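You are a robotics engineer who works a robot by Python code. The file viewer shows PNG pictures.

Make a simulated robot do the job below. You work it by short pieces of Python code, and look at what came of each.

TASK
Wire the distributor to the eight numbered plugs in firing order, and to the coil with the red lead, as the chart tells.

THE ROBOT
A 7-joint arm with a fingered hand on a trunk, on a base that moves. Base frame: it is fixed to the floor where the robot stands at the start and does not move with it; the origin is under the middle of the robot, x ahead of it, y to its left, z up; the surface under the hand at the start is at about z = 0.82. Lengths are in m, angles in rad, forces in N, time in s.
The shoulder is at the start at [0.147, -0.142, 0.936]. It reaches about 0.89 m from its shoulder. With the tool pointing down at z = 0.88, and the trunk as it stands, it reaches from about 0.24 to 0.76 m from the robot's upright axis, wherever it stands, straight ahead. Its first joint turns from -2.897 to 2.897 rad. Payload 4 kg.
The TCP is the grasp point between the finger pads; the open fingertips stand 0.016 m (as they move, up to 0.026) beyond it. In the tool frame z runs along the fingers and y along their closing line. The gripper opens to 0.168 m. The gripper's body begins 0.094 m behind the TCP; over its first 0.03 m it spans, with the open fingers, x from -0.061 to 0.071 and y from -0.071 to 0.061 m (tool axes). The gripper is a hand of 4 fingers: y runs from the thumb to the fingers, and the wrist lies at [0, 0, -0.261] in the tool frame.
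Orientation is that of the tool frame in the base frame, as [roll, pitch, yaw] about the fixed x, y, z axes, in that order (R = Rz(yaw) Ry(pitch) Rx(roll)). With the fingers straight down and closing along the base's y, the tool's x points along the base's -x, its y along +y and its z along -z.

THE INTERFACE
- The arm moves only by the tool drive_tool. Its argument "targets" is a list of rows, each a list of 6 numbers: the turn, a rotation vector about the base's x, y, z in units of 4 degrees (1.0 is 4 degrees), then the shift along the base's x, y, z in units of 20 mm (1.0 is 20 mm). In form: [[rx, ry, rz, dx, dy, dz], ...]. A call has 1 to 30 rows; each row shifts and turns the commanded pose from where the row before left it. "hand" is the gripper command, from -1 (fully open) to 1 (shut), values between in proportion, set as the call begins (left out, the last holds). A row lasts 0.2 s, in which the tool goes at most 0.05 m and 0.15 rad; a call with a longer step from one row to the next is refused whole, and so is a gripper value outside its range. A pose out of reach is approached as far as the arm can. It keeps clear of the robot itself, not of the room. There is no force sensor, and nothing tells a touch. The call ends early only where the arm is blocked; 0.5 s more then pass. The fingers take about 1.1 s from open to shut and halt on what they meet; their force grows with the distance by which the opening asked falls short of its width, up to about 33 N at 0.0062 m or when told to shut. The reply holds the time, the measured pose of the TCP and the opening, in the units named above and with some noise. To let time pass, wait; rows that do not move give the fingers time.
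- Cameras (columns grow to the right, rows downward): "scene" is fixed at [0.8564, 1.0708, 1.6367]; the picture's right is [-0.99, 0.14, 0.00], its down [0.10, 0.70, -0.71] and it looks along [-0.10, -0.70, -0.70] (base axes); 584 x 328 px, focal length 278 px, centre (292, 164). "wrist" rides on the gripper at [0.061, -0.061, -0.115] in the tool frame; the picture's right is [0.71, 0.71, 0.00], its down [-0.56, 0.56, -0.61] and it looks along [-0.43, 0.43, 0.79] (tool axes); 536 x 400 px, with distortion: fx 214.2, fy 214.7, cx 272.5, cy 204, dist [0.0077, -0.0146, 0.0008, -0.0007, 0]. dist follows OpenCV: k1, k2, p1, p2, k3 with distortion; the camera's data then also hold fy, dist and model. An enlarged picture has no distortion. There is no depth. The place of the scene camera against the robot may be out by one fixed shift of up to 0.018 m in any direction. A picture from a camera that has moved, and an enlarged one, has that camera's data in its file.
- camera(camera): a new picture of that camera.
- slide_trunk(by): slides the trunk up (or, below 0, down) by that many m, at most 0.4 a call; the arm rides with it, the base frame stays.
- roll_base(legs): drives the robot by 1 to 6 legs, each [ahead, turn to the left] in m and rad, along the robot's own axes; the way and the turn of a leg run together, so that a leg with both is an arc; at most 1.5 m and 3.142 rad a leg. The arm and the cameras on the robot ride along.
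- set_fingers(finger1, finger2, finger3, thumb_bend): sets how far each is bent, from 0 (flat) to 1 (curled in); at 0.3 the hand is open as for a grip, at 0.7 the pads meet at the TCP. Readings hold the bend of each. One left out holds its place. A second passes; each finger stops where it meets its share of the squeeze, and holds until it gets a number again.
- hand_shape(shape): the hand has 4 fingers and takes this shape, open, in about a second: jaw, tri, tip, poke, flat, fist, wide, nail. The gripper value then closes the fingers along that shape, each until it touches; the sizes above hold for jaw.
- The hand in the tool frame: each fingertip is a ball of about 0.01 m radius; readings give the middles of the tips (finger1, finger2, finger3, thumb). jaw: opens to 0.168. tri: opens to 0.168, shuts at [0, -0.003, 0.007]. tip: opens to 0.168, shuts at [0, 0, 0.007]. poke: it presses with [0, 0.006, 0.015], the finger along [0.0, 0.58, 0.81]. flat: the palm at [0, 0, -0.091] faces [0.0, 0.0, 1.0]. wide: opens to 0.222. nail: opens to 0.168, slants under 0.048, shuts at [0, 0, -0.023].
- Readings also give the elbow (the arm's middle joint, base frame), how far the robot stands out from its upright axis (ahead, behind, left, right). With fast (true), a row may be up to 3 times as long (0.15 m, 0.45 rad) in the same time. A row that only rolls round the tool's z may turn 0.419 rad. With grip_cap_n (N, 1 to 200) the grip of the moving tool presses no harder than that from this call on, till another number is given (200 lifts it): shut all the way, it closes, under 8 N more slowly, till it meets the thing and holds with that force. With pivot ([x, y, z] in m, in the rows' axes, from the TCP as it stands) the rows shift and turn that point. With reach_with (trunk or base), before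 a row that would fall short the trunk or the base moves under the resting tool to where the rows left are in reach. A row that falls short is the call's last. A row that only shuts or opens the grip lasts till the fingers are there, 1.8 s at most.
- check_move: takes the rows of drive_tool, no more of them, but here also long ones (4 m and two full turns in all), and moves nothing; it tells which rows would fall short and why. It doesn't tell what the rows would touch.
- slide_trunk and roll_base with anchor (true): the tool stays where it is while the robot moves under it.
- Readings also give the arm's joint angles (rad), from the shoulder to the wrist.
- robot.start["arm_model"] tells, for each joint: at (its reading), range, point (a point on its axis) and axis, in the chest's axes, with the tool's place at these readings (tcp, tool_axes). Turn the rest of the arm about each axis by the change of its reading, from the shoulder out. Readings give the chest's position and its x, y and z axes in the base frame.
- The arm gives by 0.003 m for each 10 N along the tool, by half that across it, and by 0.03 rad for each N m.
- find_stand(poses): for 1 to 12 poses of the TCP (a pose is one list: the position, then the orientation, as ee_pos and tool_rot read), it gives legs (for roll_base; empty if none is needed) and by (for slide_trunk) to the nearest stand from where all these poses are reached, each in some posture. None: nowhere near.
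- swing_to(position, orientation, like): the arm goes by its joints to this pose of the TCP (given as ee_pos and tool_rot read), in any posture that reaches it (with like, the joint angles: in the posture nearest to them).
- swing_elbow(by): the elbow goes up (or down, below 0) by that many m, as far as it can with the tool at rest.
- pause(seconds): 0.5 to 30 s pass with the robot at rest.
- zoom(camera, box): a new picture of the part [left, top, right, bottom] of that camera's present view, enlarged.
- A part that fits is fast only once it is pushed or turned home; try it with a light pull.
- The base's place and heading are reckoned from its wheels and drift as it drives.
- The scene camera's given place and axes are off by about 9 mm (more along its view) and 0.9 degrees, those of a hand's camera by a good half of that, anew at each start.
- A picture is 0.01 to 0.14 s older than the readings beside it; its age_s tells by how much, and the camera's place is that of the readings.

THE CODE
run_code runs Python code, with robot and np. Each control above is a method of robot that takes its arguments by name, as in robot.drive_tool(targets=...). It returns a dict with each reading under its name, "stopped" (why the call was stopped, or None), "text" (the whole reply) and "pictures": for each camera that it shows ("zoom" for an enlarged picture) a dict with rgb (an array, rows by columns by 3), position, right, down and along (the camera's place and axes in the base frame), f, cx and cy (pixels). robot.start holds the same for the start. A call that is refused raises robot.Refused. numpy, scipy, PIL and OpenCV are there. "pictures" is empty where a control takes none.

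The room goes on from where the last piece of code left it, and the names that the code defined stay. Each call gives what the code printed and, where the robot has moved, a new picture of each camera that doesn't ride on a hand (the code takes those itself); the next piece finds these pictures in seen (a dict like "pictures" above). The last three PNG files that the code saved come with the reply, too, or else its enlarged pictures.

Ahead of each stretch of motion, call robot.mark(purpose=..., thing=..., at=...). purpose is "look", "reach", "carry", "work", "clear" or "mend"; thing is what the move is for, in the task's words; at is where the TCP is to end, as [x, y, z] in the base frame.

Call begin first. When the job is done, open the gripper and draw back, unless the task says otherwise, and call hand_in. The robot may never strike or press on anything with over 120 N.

Request:
begin()

```text
The code runs in /workdir/runs/start0.
t: 0.0
ee_pos: [0.3761, -0.089, 1.1624]
tool_rot: [-3.139, 0.0, 3.141]
finger_gap: 0.1678
shape: jaw
bend: [0.3, 0.3, 0.3, 0.3]
fingertips: [[0.0929, -0.0002, 0.0071], [0.0002, 0.0928, 0.0076], [-0.0929, 0.0003, 0.0076], [0.0007, -0.0934, 0.0072]]
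joint angles: [1.021, -1.248, -0.194, 1.372, -0.003, 1.963, -1.339]
elbow: [0.1314, -0.1452, 1.2793]
trunk travel left (down, up): [-0.5, 0.09]
robot x, y, heading: [0.0003, -0.0006, 0.003]
stands out: [0.481, 0.255, 0.267, 0.267]
chest position: [-0.0007, -0.0001, 1.0158]
chest axes: [[1.0, 0.0, 0.0], [0.0, 1.0, 0.0], [0.0, 0.0, 1.0]]
at 0 s; pictures: scene
```

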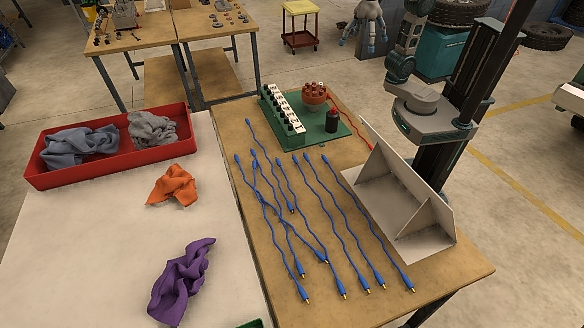

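```python
import numpy as np, cv2
from PIL import Image
print(robot.start.keys())
print(robot.start['arm_model'])
def save(p,name,s=1):
    im=Image.fromarray(p['rgb'].astype(np.uint8))
    if s!=1: im=im.resize((int(im.width*s),int(im.height*s)),Image.LANCZOS)
    im.save(name)
r=robot.camera(camera='wrist'); w0=r['pictures']['wrist']; print({k:v for k,v in w0.items() if k!='rgb'})
save(w0,'w0.png',2)
r=robot.zoom(camera='scene',box=[240,60,380,160]); z=r['pictures']['zoom']; print({k:v for k,v in z.items() if k!='rgb'}, z['rgb'].shape)
save(z,'z1.png',2)
r=robot.zoom(camera='scene',box=[210,100,470,320]); z2=r['pictures']['zoom']; save(z2,'z2.png',2)
```

```text
dict_keys(['stopped', 'text', 't', 'ee_pos', 'tool_rot', 'finger_gap', 'shape', 'bend', 'fingertips', 'joint angles', 'elbow', 'trunk travel left (down, up)', 'robot x, y, heading', 'stands out', 'chest position', 'chest axes', 'pictures', 'arm_model'])
{'at': [1.02049, -1.24861, -0.19373, 1.37253, -0.00367, 1.96297, -1.33919], 'range': [[-2.86234, 2.86234], [-2.35619, 2.35619], [-1.46608, 2.05949], [0.03491, 2.56563], [-1.46608, 1.46608], [-2.00713, 2.00713], [-3.00197, 3.00197]], 'point': [[0.06, 0.0, -0.1597], [0.1468, -0.1415, -0.0797], [0.1468, -0.1415, 0.0001], [0.132, -0.1449, 0.2644], [0.309, -0.1038, 0.3784], [0.3764, -0.0879, 0.407], [0.3764, -0.088, 0.337]], 'axis': [[0.0, 0.0, -1.0], [0.0, 0.0, -1.0], [-0.2261, 0.9741, 0.0], [-0.2261, 0.9741, 0.0], [0.3722, 0.0864, -0.9241], [-0.2294, 0.9733, -0.0014], [0.0003, -0.0014, -1.0]], 'slides': [False, False, False, False, False, False, False], 'tcp': [0.3764, -0.0883, 0.1462], 'tool_axes': [[-1.0, 0.0, -0.0003], [0.0, 1.0, -0.0014], [0.0003, -0.0014, -1.0]]}
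{'position': array([ 0.3162, -0.1489,  1.2776]), 'right': array([-0.7062,  0.708 , -0.0015]), 'down': array([0.558 , 0.5578, 0.6144]), 'along': array([ 0.4359,  0.433 , -0.789 ]), 'f': 214.2, 'cx': 272.5, 'cy': 204.0, 'fy': 214.7, 'dist': array([ 0.0077, -0.0146,  0.0008, -0.0007,  0.    ]), 'model': 'radial', 'age_s': 0.047}
{'position': array([0.8564, 1.0708, 1.6367]), 'right': array([-0.9904,  0.1381,  0.    ]), 'down': array([ 0.0973,  0.6979, -0.7095]), 'along': array([-0.098 , -0.7027, -0.7047]), 'f': 911.3, 'cx': 233.0, 'cy': 341.1, 'age_s': 0.048} (328, 584, 3)
at 0 s; pictures: w0.png, z1.png, z2.png
```

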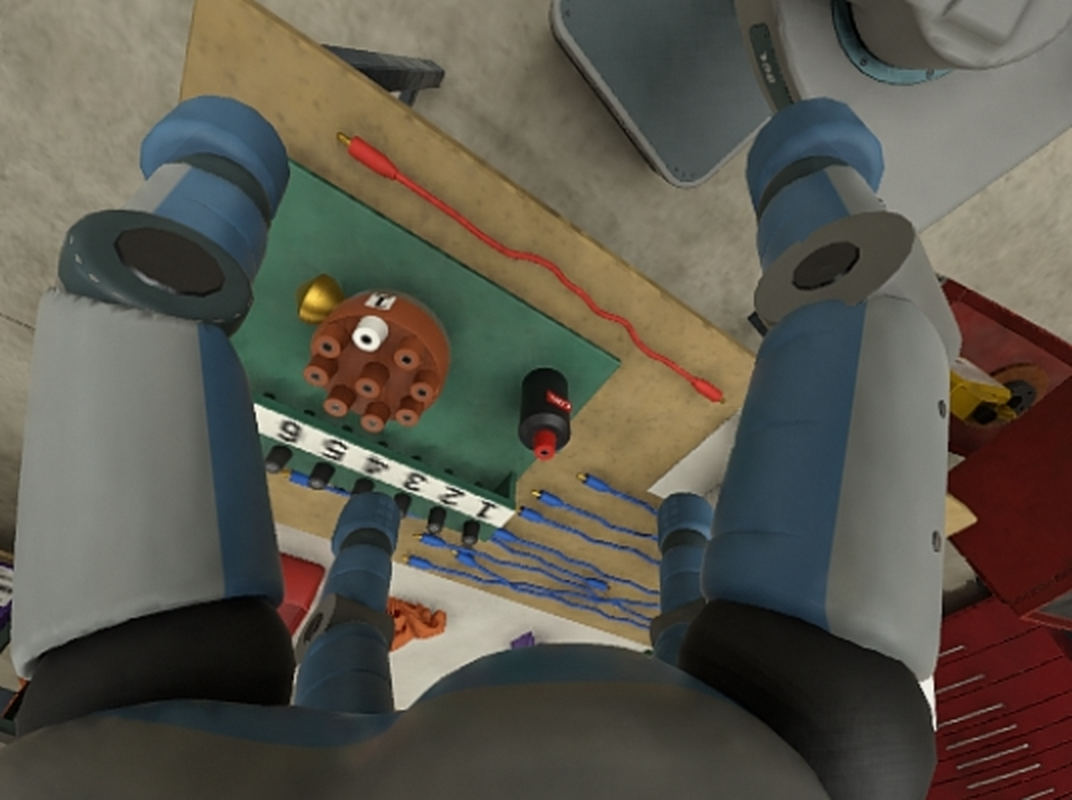

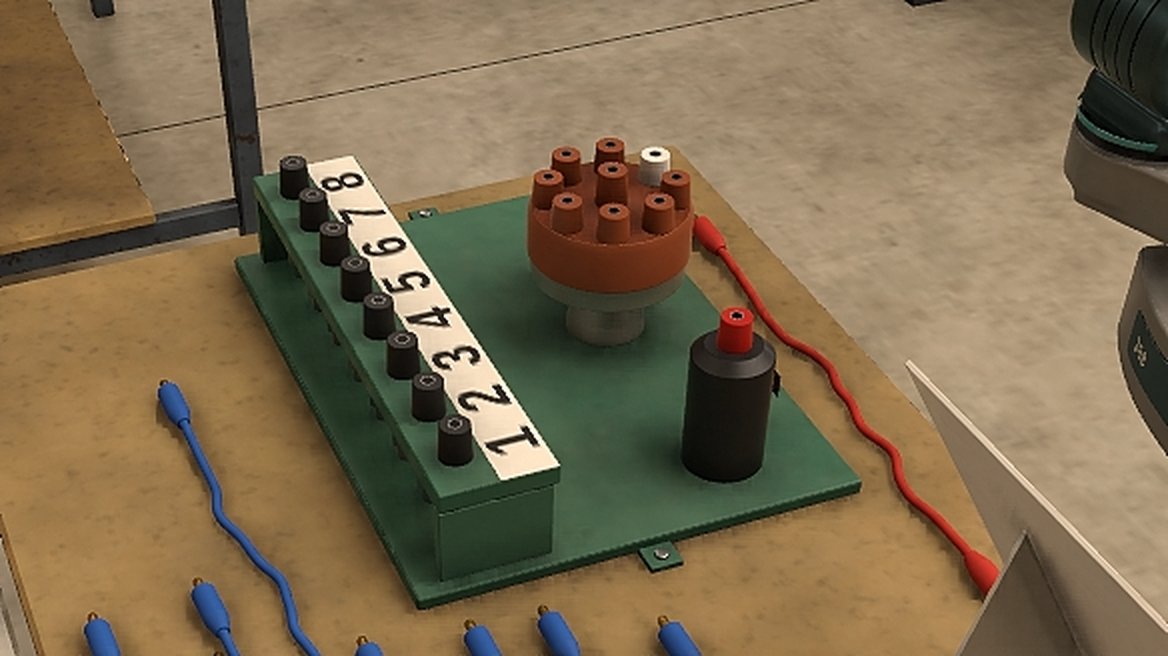

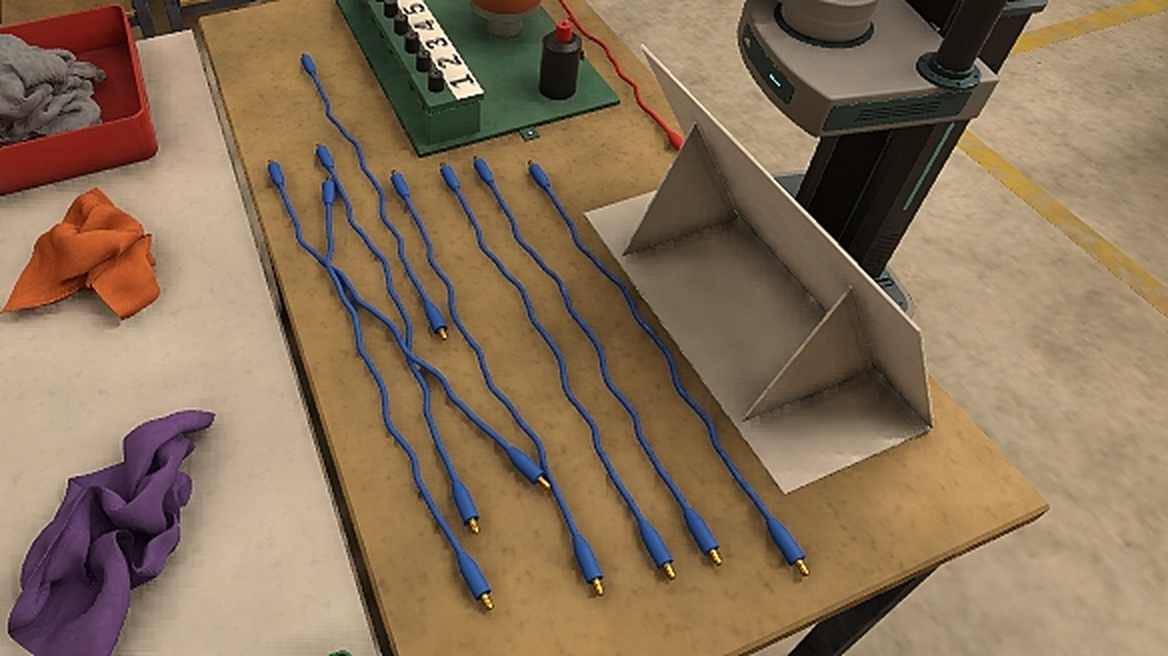

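```python
def ray(p,u,v):
    if 'dist' in p and p.get('dist') is not None:
        K=np.array([[p['f'],0,p['cx']],[0,p.get('fy',p['f']),p['cy']],[0,0,1]])
        x,y=cv2.undistortPoints(np.array([[[u,v]]],float),K,np.array(p['dist'],float))[0,0]
    else:
        x=(u-p['cx'])/p['f']; y=(v-p['cy'])/p.get('fy',p['f'])
    d=x*np.array(p['right'])+y*np.array(p['down'])+np.array(p['along'])
    return np.array(p['position'],float), d/np.linalg.norm(d)
def onz(p,u,v,z):
    o,d=ray(p,u,v); return o+d*(z-o[2])/d[2]
def tri(obs):
    A=np.zeros((3,3));b=np.zeros(3)
    rs=[ray(*o) for o in obs]
    for o,d in rs:
        M=np.eye(3)-np.outer(d,d);A+=M;b+=M@o
    X=np.linalg.solve(A,b)
    return X,[float(np.linalg.norm(np.cross(X-o,d))) for o,d in rs]
def proj(p,X):
    X=np.array(X,float)-p['position']
    c=np.array([X@p['right'],X@p['down'],X@p['along']])
    if p.get('dist') is not None:
        K=np.array([[p['f'],0,p['cx']],[0,p.get('fy',p['f']),p['cy']],[0,0,1]])
        return cv2.projectPoints(c.reshape(1,1,3),np.zeros(3),np.zeros(3),K,np.array(p['dist'],float))[0].ravel()
    return np.array([p['f']*c[0]/c[2]+p['cx'],p.get('fy',p['f'])*c[1]/c[2]+p['cy']])
np.set_printoptions(precision=4,suppress=True,linewidth=160)
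print('white',tri([(z,655/2,153/2),(w0,367/2,339/2)]))
print('coil',tri([(z,737/2,315/2),(w0,544/2,451/2)]))
print('center',tri([(z,612/2,170/2),(w0,367/2,387/2)]))
print('p1',tri([(z,455/2,425/2),(w0,470/2,539/2)]))
print('board corner',tri([(z,860/2,486/2),(w0,620/2,360/2)]))
for n,uv in dict(tabC=(1050,510),tabE=(200,20),chartbase1=(585,213),cb2=(786,491),cb3=(930,428),l1=(488,603),l1b=(273,163),l8=(804,570),l8b=(531,163),far=(304,55)).items():
    print(n,onz(z2,uv[0]/2,uv[1]/2,0.82))
r=robot.zoom(camera='wrist',box=[130,120,250,230]); zw=r['pictures']['zoom']; save(zw,'z1.png',2)
r=robot.zoom(camera='scene',box=[290,260,390,316]); z3=r['pictures']['zoom']; save(z3,'z2.png',2)
r=robot.zoom(camera='scene',box=[330,100,500,290]); z4=r['pictures']['zoom']; save(z4,'z3.png',2)
```

```text
white (array([ 0.5457, -0.1321,  0.962 ]), [0.0019127569570609008, 0.0019127569570609676])
coil (array([0.535 , 0.0687, 0.9532]), [0.0011956015910344418, 0.0011956015910343245])
center (array([ 0.5843, -0.1066,  0.9659]), [0.0008099216970902315, 0.0008099216970902002])
p1 (array([0.7345, 0.1288, 0.9292]), [0.0029847439567408348, 0.0029847439567407767])
board corner (array([0.4444, 0.1098, 0.8303]), [0.0022277986041456853, 0.002227798604145565])
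tabC [0.1977 0.7934 0.82  ]
tabE [ 1.1048 -0.2261  0.82  ]
chartbase1 [0.5542 0.326  0.82  ]
cb2 [0.4527 0.7377 0.82  ]
cb3 [0.2672 0.6918 0.82  ]
l1 [0.7745 0.8024 0.82  ]
l1b [0.9756 0.1663 0.82  ]
l8 [0.4695 0.8148 0.82  ]
l8b [0.6056 0.2179 0.82  ]
far [ 0.9252 -0.095   0.82  ]
at 0 s; pictures: z1.png, z2.png, z3.png
```

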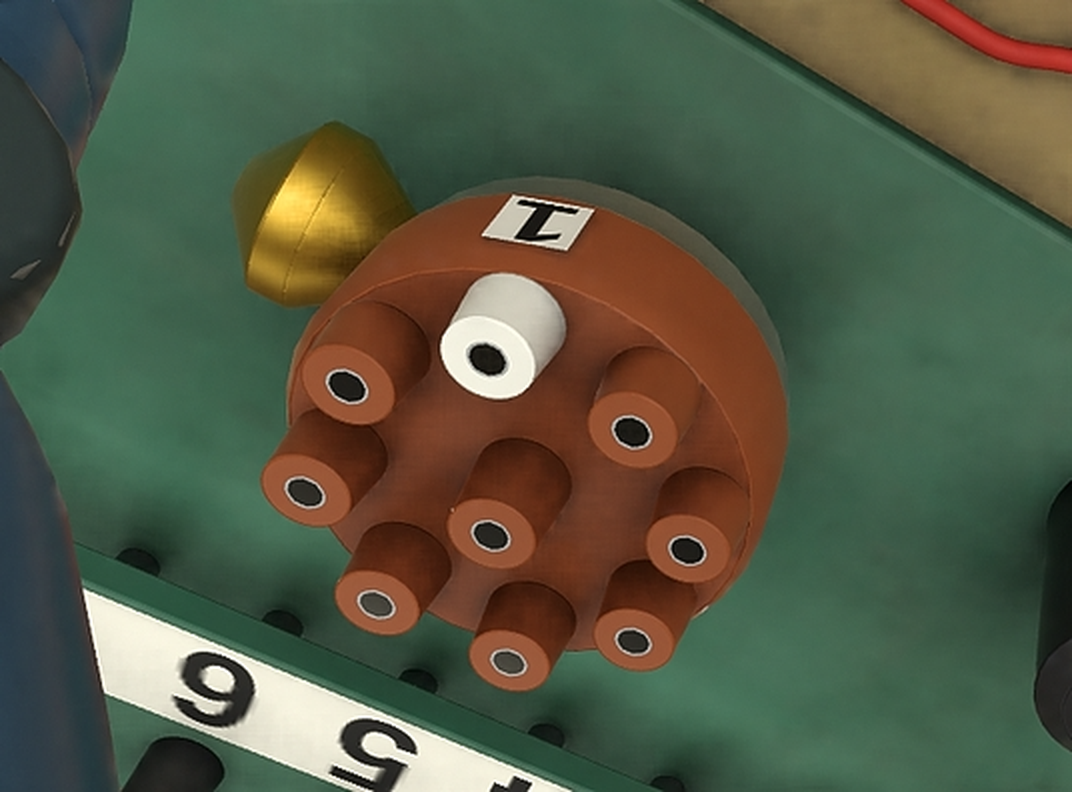

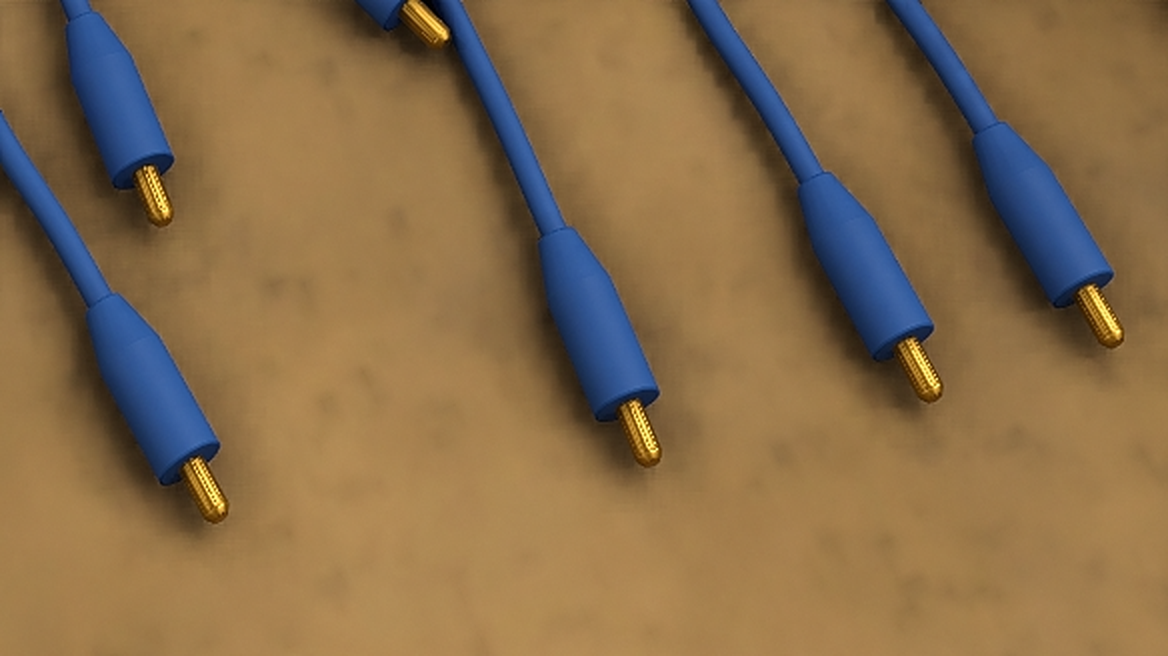

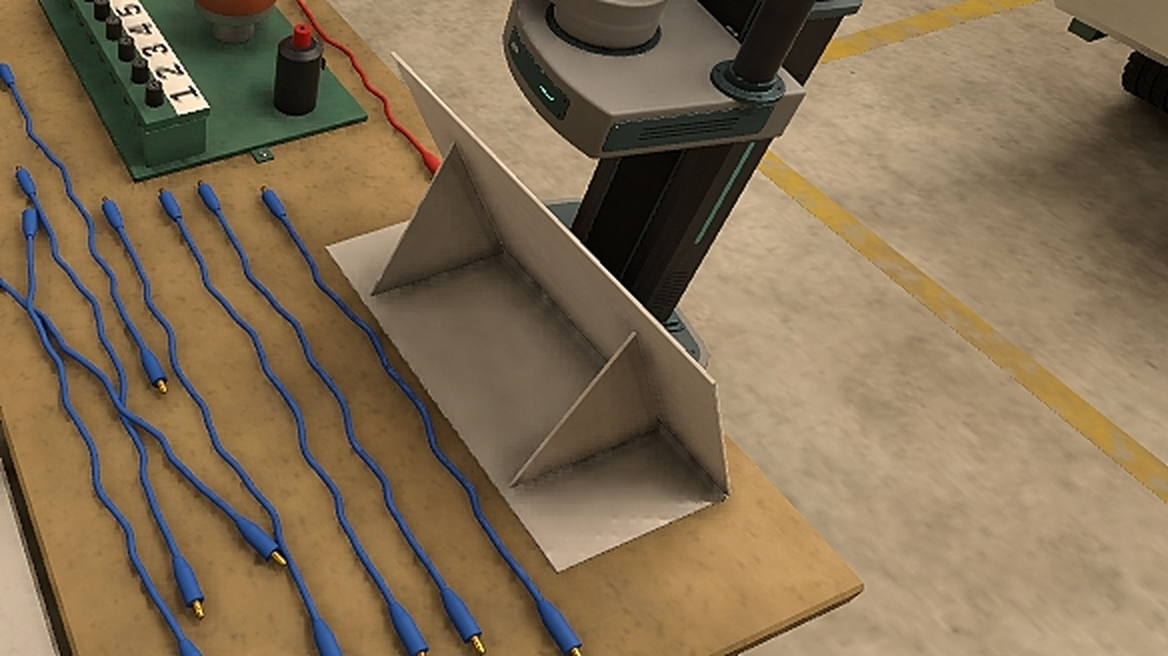

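```python
r=robot.zoom(camera='scene',box=[325,0,425,65]); zh=r['pictures']['zoom']; save(zh,'z1.png',2)
r=robot.zoom(camera='wrist',box=[150,50,250,125]); zr=r['pictures']['zoom']; save(zr,'z2.png',2)
r=robot.zoom(camera='wrist',box=[290,150,536,400]); zc=r['pictures']['zoom']; save(zc,'z3.png',2)
for uv in [(648,466),(627,403),(595,415),(660,393),(575,275),(552,232),(540,238),(568,226),(545,290),(607,270)]:
    print(uv,onz(z3,uv[0]/2,uv[1]/2,0.829))
for zz in [0.95,1.0,1.03,1.06]:
    print(zz,onz(z4,393/2,53/2,zz),onz(z4,716/2,385/2,zz))
```

```text
(648, 466) [0.6712 0.8135 0.829 ]
(627, 403) [0.6723 0.7989 0.829 ]
(595, 415) [0.6806 0.8005 0.829 ]
(660, 393) [0.6638 0.7977 0.829 ]
(575, 275) [0.6768 0.7675 0.829 ]
(552, 232) [0.6798 0.7564 0.829 ]
(540, 238) [0.6831 0.7575 0.829 ]
(568, 226) [0.6754 0.7555 0.829 ]
(545, 290) [0.6851 0.7701 0.829 ]
(607, 270) [0.6687 0.7674 0.829 ]
0.95 [0.4355 0.1346 0.95  ] [0.3114 0.6523 0.95  ]
1.0 [0.4662 0.2028 1.    ] [0.3511 0.6828 1.    ]
1.03 [0.4845 0.2437 1.03  ] [0.3749 0.7011 1.03  ]
1.06 [0.5029 0.2846 1.06  ] [0.3987 0.7194 1.06  ]
at 0 s; pictures: z1.png, z2.png, z3.png
```

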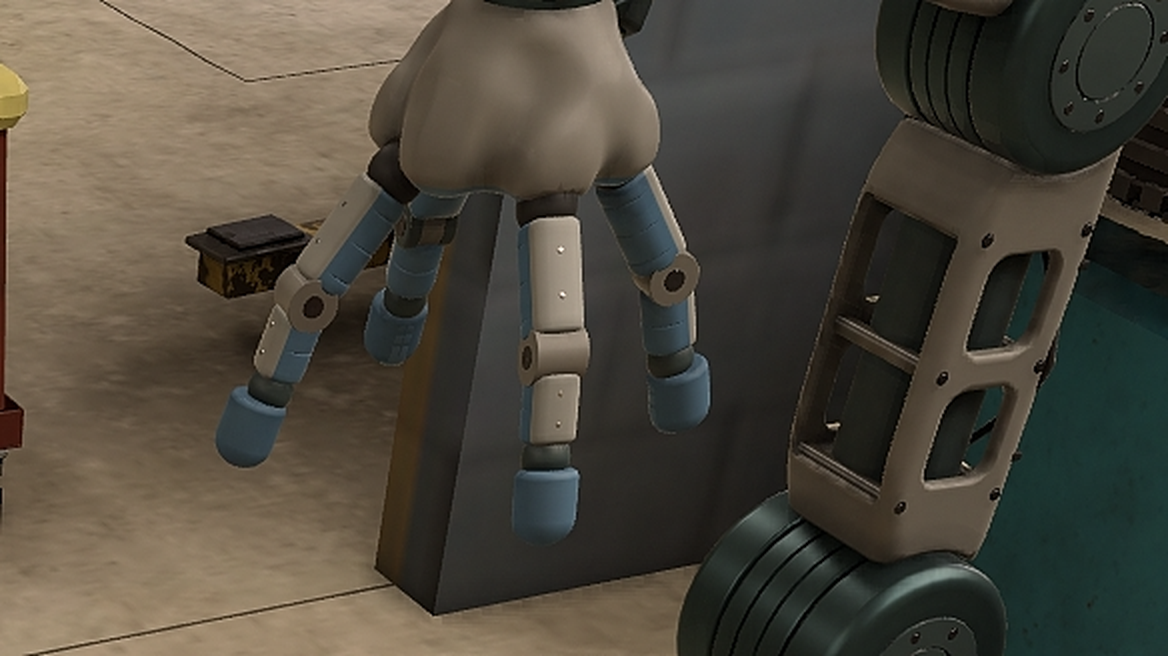

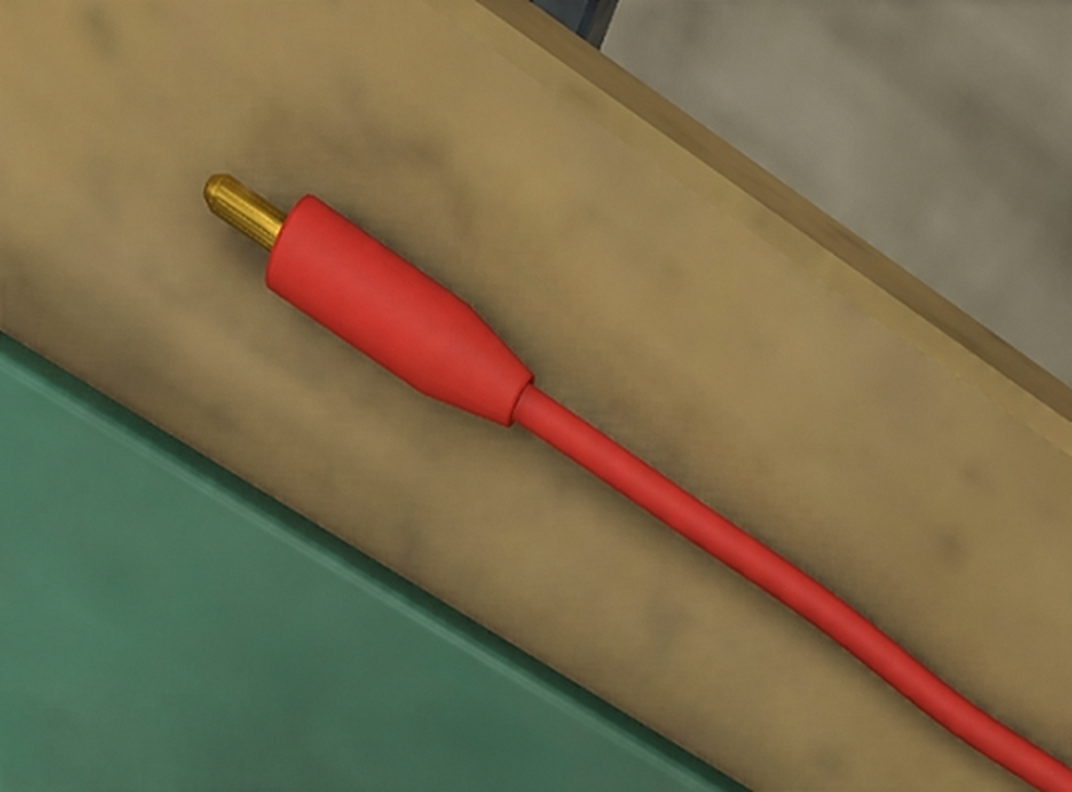

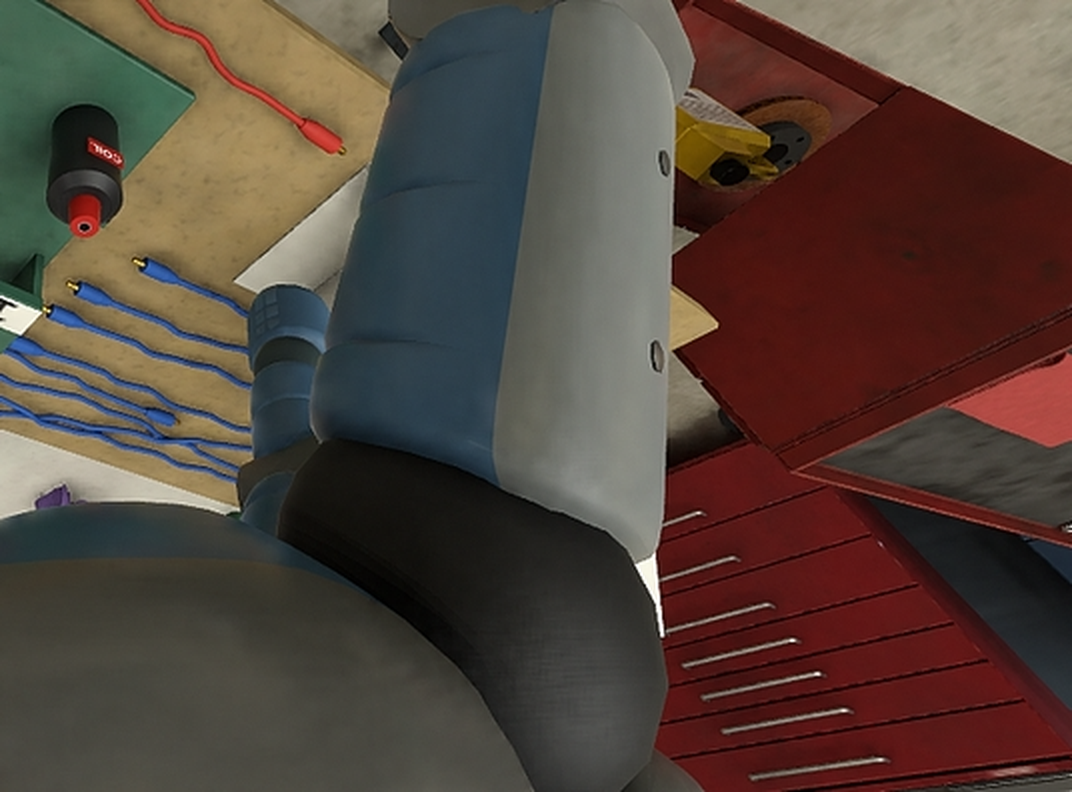

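```python
robot.mark(purpose='reach',thing='blue lead (shape the hand for the pinch)',at=[0.376,-0.089,1.162])
r=robot.set_fingers(finger1=1.0,finger3=1.0,finger2=0.5,thumb_bend=0.5)
print(r['text'])
r=robot.zoom(camera='scene',box=[325,0,425,65]); zh2=r['pictures']['zoom']; save(zh2,'z1.png',2)
r=robot.camera(camera='wrist'); w1=r['pictures']['wrist']; save(w1,'z2.png',2)
```

```text
t: 1.3
ee_pos: [0.3761, -0.089, 1.1624]
tool_rot: [-3.139, 0.0, 3.141]
finger_gap: 0.0471
shape: fingers
bend: [0.57, 0.43, 0.57, 0.5]
fingertips: [[0.0341, -0.0002, 0.0119], [-0.0009, 0.0657, 0.01], [-0.0342, 0.0004, 0.0114], [-0.0004, -0.0523, 0.0074]]
joint angles: [1.021, -1.248, -0.194, 1.372, -0.003, 1.963, -1.339]
elbow: [0.1314, -0.1452, 1.2793]
trunk travel left (down, up): [-0.5, 0.09]
robot x, y, heading: [0.0003, -0.0006, 0.003]
stands out: [0.449, 0.255, 0.267, 0.267]
chest position: [-0.0007, -0.0001, 1.0158]
chest axes: [[1.0, 0.0, 0.0], [0.0, 1.0, 0.0], [0.0, 0.0, 1.0]]
at 1 s; pictures: scene, z1.png, z2.png
```

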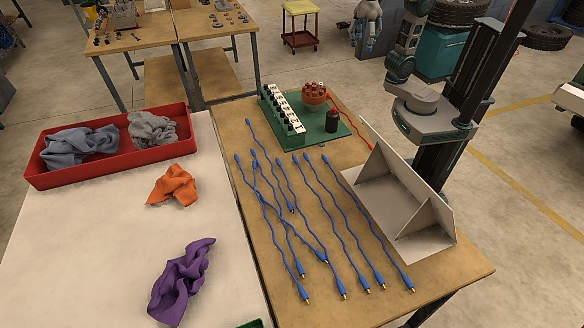

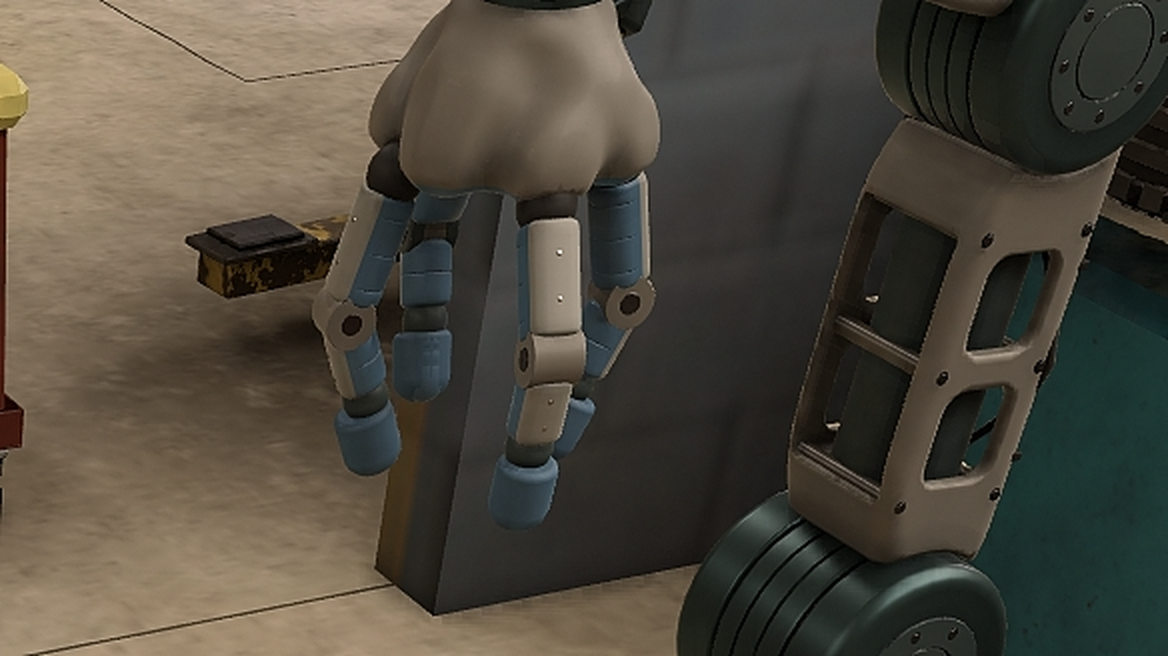

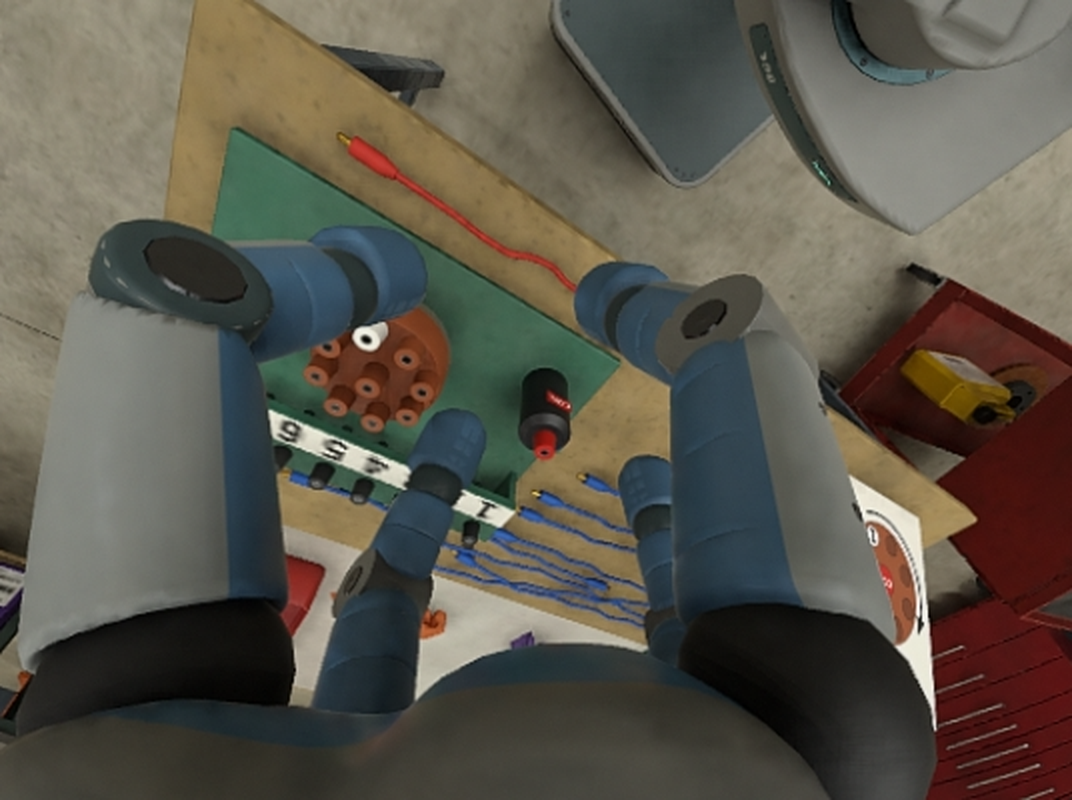

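```python
r=robot.camera(camera='wrist'); print(r['text']); w1=r['pictures']['wrist']; save(w1,'z2.png',2)
r=robot.zoom(camera='scene',box=[325,0,425,65]); zh2=r['pictures']['zoom']; save(zh2,'z1.png',2)
r=robot.zoom(camera='wrist',box=[380,220,500,380]); zc=r['pictures']['zoom']; save(zc,'z3.png',2)
```

```text
taken
at 1 s; pictures: z2.png, z1.png, z3.png
```

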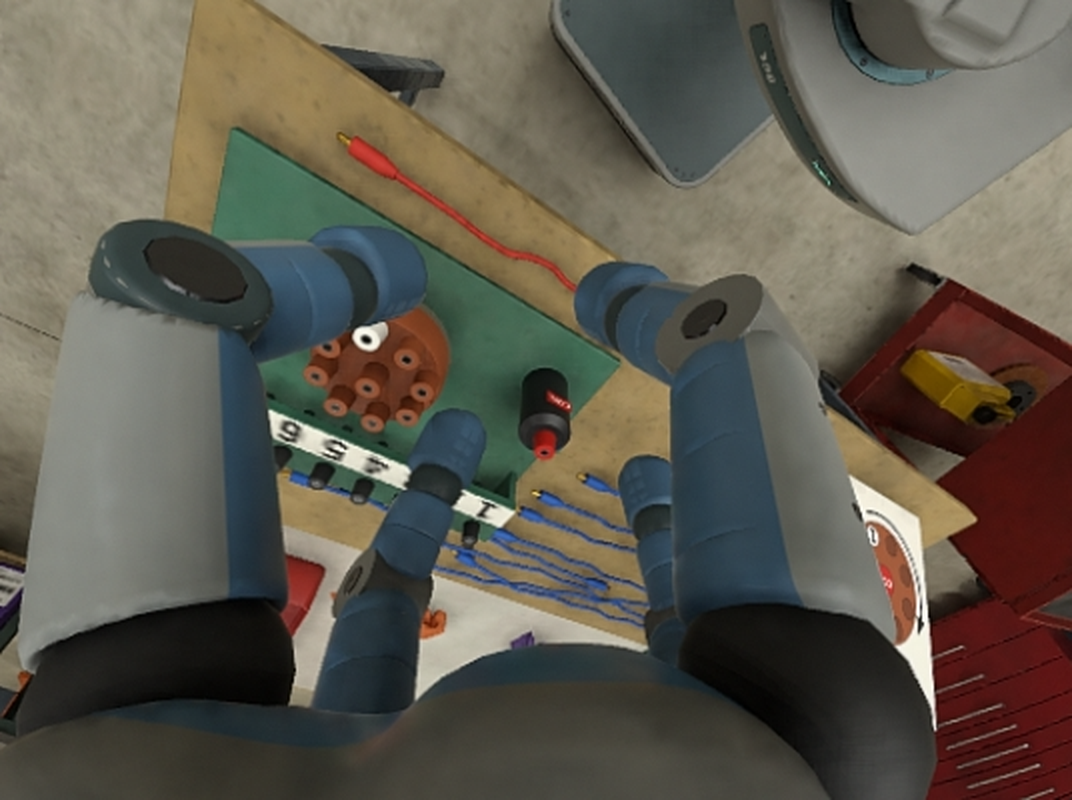

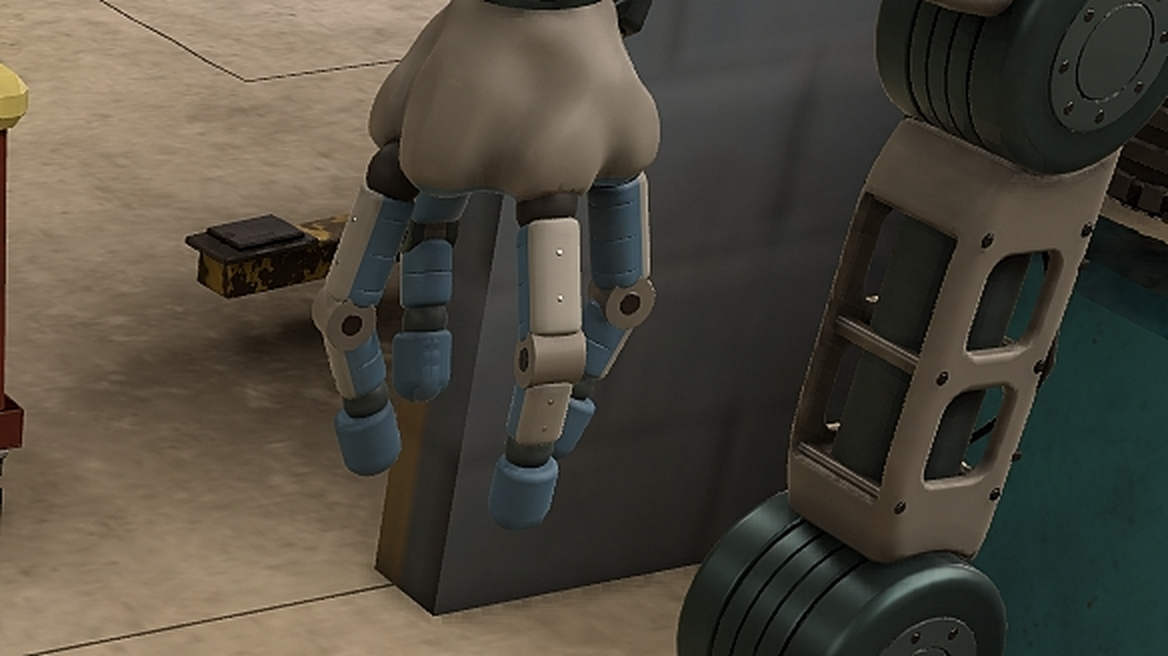

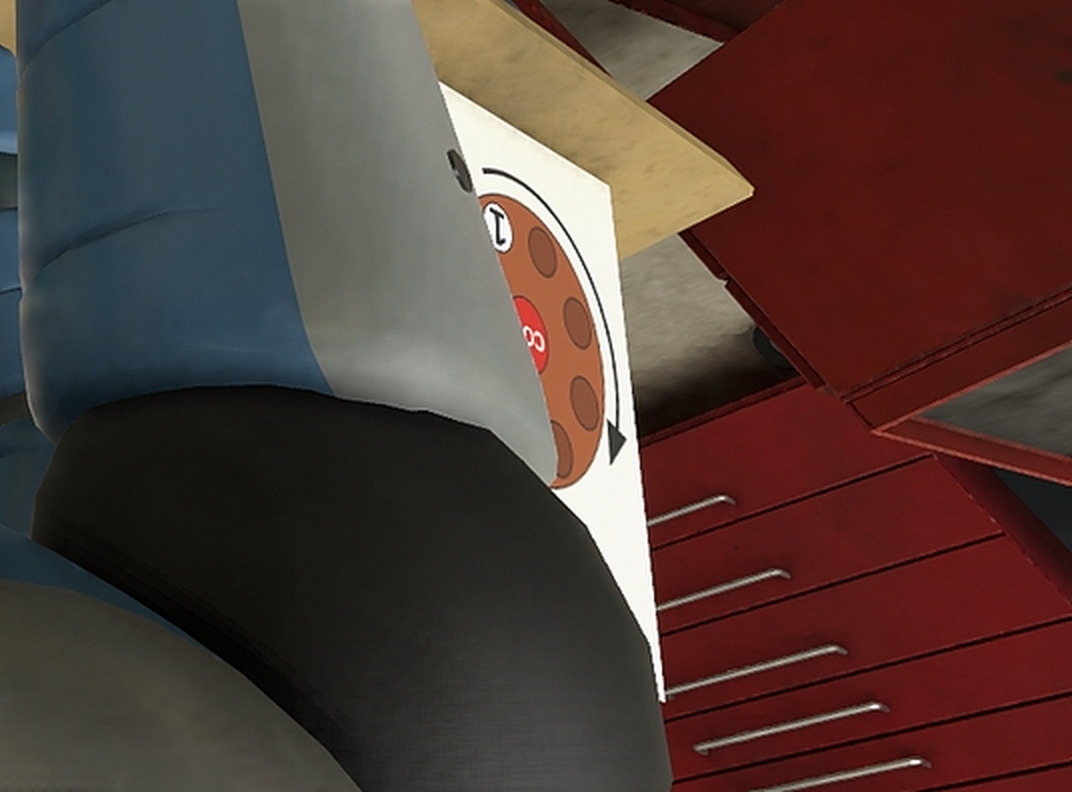

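```python
def st(r):
    print('t',r['t'],'stopped',r['stopped'],'pos',r['ee_pos'],'rot',r['tool_rot'],'gap',r['finger_gap'],'bend',r['bend'],'\n tips',r['fingertips'],'\n q',r['joint angles'],'base',r['robot x, y, heading'],'chest',r['chest position'])
r=robot.set_fingers(finger1=1.0)
st(r)
r=robot.zoom(camera='scene',box=[325,0,425,65]); zh2=r['pictures']['zoom']; save(zh2,'z1.png',2)
r=robot.camera(camera='wrist'); w1=r['pictures']['wrist']; save(w1,'z2.png',2)
```

```text
t 2.4 stopped None pos [0.3761, -0.089, 1.1624] rot [-3.139, 0.0, 3.141] gap 0.0375 bend [0.71, 0.5, 0.73, 0.5] 
 tips [[0.0081, -0.0002, 0.0025], [0.0003, 0.0515, 0.0069], [-0.0048, 0.0004, 0.0008], [-0.0004, -0.0523, 0.0074]] 
 q [1.021, -1.248, -0.194, 1.372, -0.003, 1.963, -1.339] base [0.0003, -0.0006, 0.003] chest [-0.0007, -0.0001, 1.0158]
at 2 s; pictures: scene, z1.png, z2.png
```

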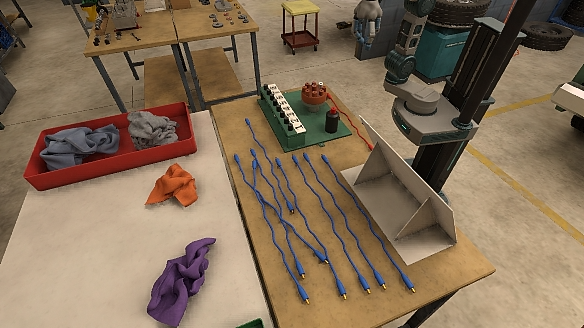

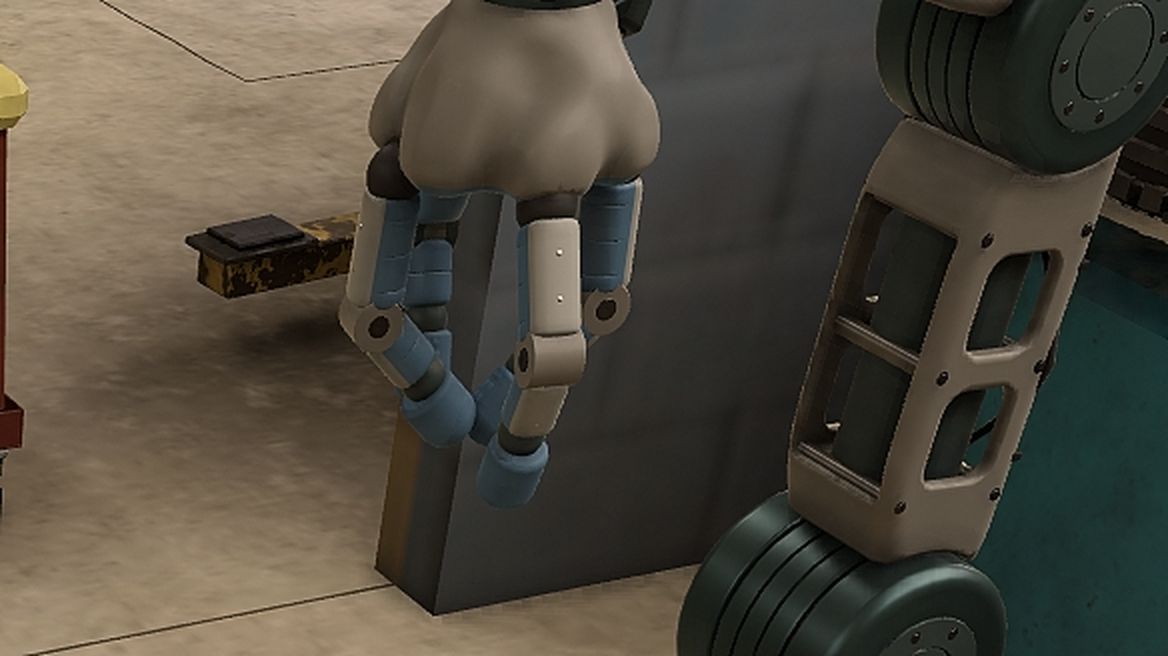

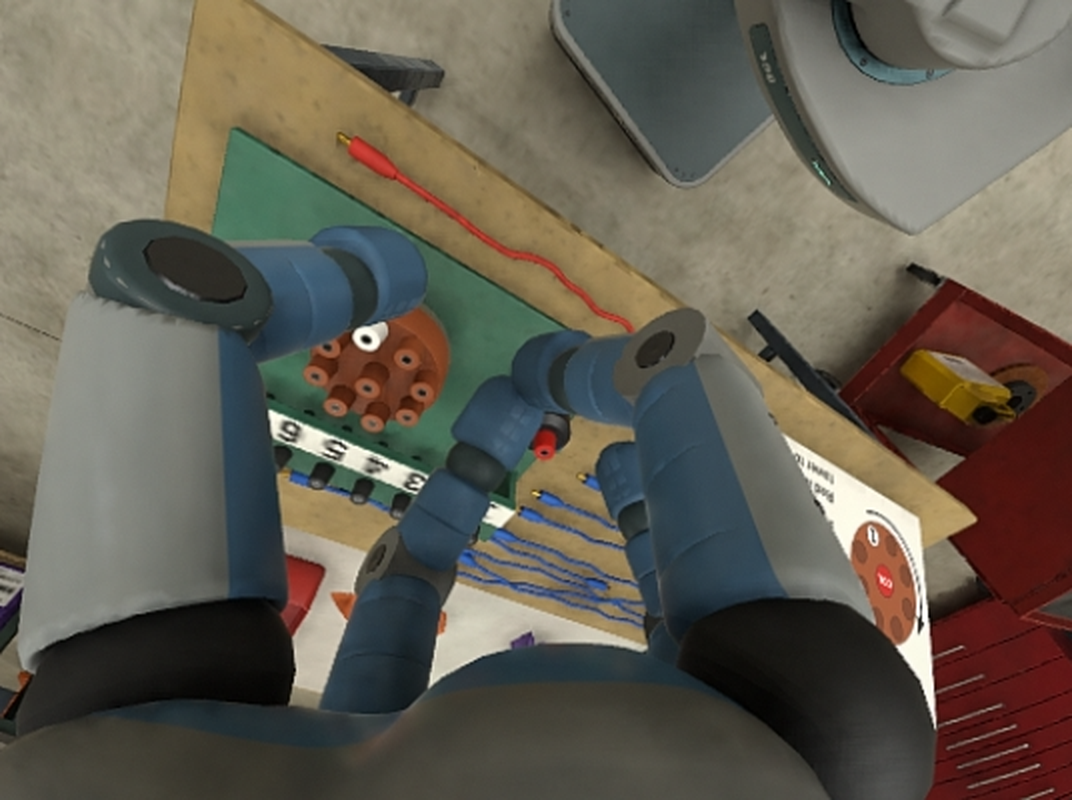

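```python
r=robot.set_fingers(finger1=0.6,finger3=1.0)
st(r)
r=robot.pause(seconds=0.8)
st(r)
r=robot.zoom(camera='scene',box=[325,0,425,65]); zh3=r['pictures']['zoom']; save(zh3,'z1.png',2)
r=robot.camera(camera='wrist'); w1=r['pictures']['wrist']; save(w1,'z2.png',2)
```

```text
t 3.6 stopped None pos [0.3761, -0.089, 1.1624] rot [-3.139, 0.0, 3.141] gap 0.045 bend [0.6, 0.5, 0.9, 0.5] 
 tips [[0.0301, 0.0, 0.0068], [0.0003, 0.0515, 0.0069], [0.0223, -0.0002, -0.0291], [-0.0004, -0.0523, 0.0074]] 
 q [1.021, -1.248, -0.194, 1.372, -0.003, 1.963, -1.339] base [0.0003, -0.0006, 0.003] chest [-0.0007, -0.0001, 1.0158]
t 4.4 stopped None pos [0.3761, -0.089, 1.1624] rot [-3.139, 0.0, 3.141] gap 0.045 bend [0.6, 0.5, 0.97, 0.5] 
 tips [[0.0301, 0.0, 0.0068], [0.0003, 0.0515, 0.0069], [0.0234, 0.0002, -0.0433], [-0.0004, -0.0523, 0.0074]] 
 q [1.021, -1.248, -0.194, 1.372, -0.003, 1.963, -1.339] base [0.0003, -0.0006, 0.003] chest [-0.0007, -0.0001, 1.0158]
at 4 s; pictures: scene, z1.png, z2.png
```

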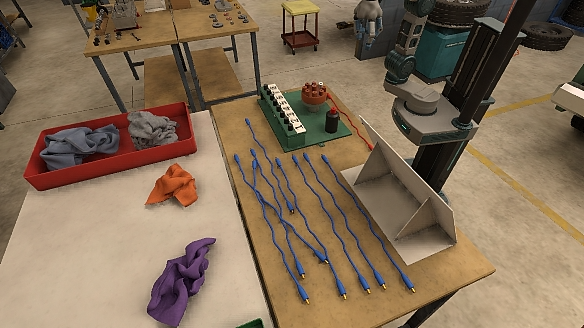

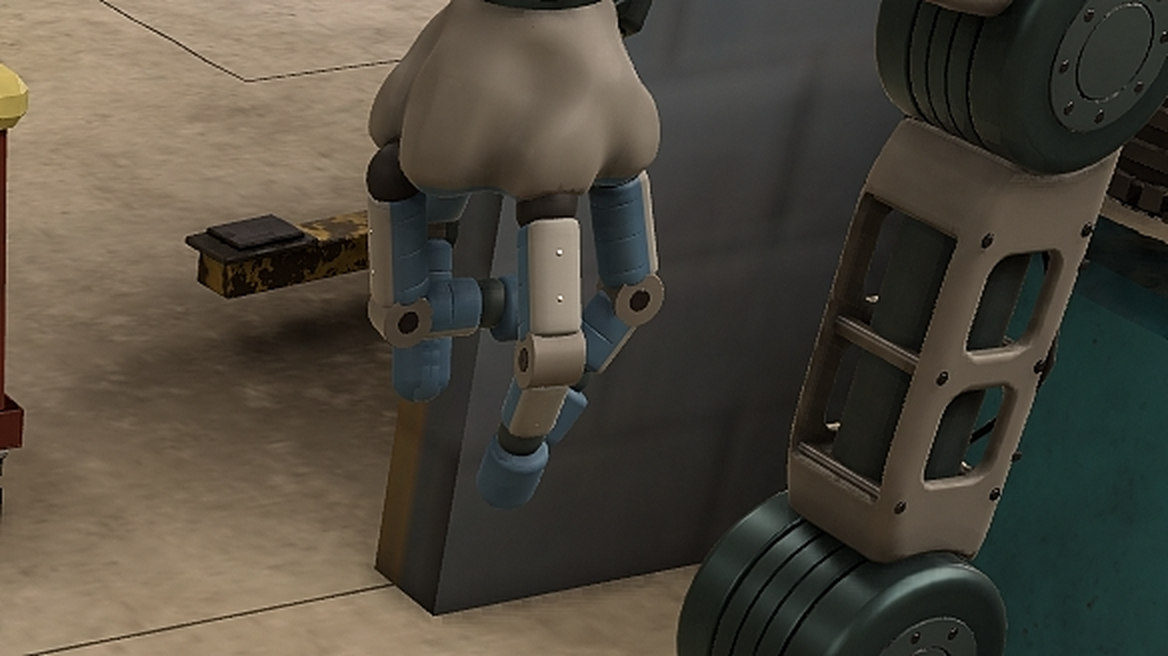

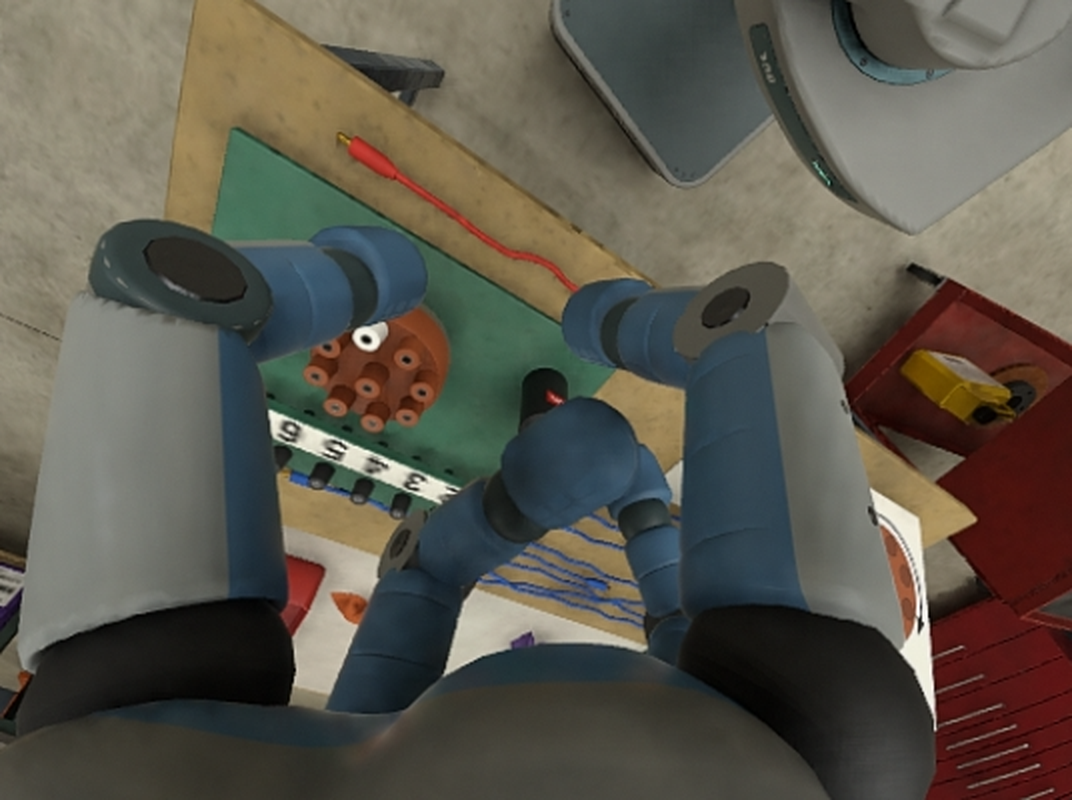

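```python
from scipy.spatial.transform import Rotation as Rot
def Rm(rpy): return Rot.from_euler('xyz',rpy).as_matrix()
P0=np.array([0.3761,-0.089,1.1624]); R0=Rm([-3.139,0,3.141])
def toolplane(p,u,v,ytool):
    o,d=ray(p,u,v); o=R0.T@(o-P0); d=R0.T@d
    return o+d*(ytool-o[1])/d[1]
print('open f3 tip',toolplane(zh,246/2,439/2,0),' f1 tip',toolplane(zh,677/2,405/2,0))
print('open f3 knuckle',toolplane(zh,314/2,306/2,0.012),' f1',toolplane(zh,674/2,280/2,0.012))
print('.57 f3 knuckle',toolplane(zh,351/2,324/2,0.012),' f1',toolplane(zh,630/2,303/2,0.012))
print('.72 f3 knuckle',toolplane(zh,378/2,327/2,0.012),' f1',toolplane(zh,607/2,309/2,0.012))
print('.97 f3 knuckle',toolplane(zh,408/2,322/2,0.012),' f1 .6',toolplane(zh,639/2,300/2,0.012))
print('tip widths',toolplane(zh,513/2,500/2,0.093),toolplane(zh,578/2,500/2,0.093))
print('prox widths',toolplane(zh,518/2,280/2,0.06),toolplane(zh,582/2,280/2,0.06))
print('disc',toolplane(zh3,386/2,322/2,0.012),toolplane(zh3,431/2,322/2,0.012))
for t in [(0.093,0,0.0074),(-0.093,0,0.0074),(0,0.093,0.0074),(0,-0.093,0.0074)]:
    print(t,proj(zh,P0+R0@np.array(t))*2, proj(w0,P0+R0@np.array(t))*2)
# plug dims from the wrist zoom
for uv in [(208,186),(278,235),(268,285),(310,196),(420,390),(470,308),(510,426),(533,378),(232,177),(212,208),(600,428),(584,460)]:
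    print(uv,onz(zr,uv[0]/2,uv[1]/2,0.829))
```

```text
open f3 tip [-0.1058  0.     -0.0048]  f1 tip [ 0.0828  0.     -0.009 ]
open f3 knuckle [-0.0881  0.012  -0.0617]  f1 [ 0.0633  0.012  -0.0646]
.57 f3 knuckle [-0.0715  0.012  -0.0539]  f1 [ 0.0464  0.012  -0.0564]
.72 f3 knuckle [-0.0598  0.012  -0.0521]  f1 [ 0.037   0.012  -0.0545]
.97 f3 knuckle [-0.0474  0.012  -0.0535]  f1 .6 [ 0.05    0.012  -0.0574]
tip widths [-0.0223  0.093  -0.0126] [ 0.005   0.093  -0.0111]
prox widths [-0.0236  0.06   -0.0849] [ 0.0026  0.06   -0.0837]
disc [-0.0567  0.012  -0.054 ] [-0.0376  0.012  -0.053 ]
(0.093, 0, 0.0074) [690.6267 442.779 ] [805.0934 169.59  ]
(-0.093, 0, 0.0074) [271.7604 466.7028] [396.5887 506.6023]
(0, 0.093, 0.0074) [556.5768 546.3839] [694.6522 506.285 ]
(0, -0.093, 0.0074) [416.5698 372.3586] [285.9532 169.648 ]
(208, 186) [ 0.4769 -0.2503  0.829 ]
(278, 235) [ 0.475  -0.2382  0.829 ]
(268, 285) [ 0.4829 -0.2357  0.829 ]
(310, 196) [ 0.466  -0.2373  0.829 ]
(420, 390) [ 0.4785 -0.2083  0.829 ]
(470, 308) [ 0.4612 -0.209   0.829 ]
(510, 426) [ 0.4721 -0.1938  0.829 ]
(533, 378) [ 0.4627 -0.1951  0.829 ]
(232, 177) [ 0.4729 -0.248   0.829 ]
(212, 208) [ 0.4794 -0.2482  0.829 ]
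(600, 428) [ 0.461  -0.1821  0.829 ]
(584, 460) [ 0.4674 -0.1812  0.829 ]
at 4 s; pictures: none, as the robot has not moved
```

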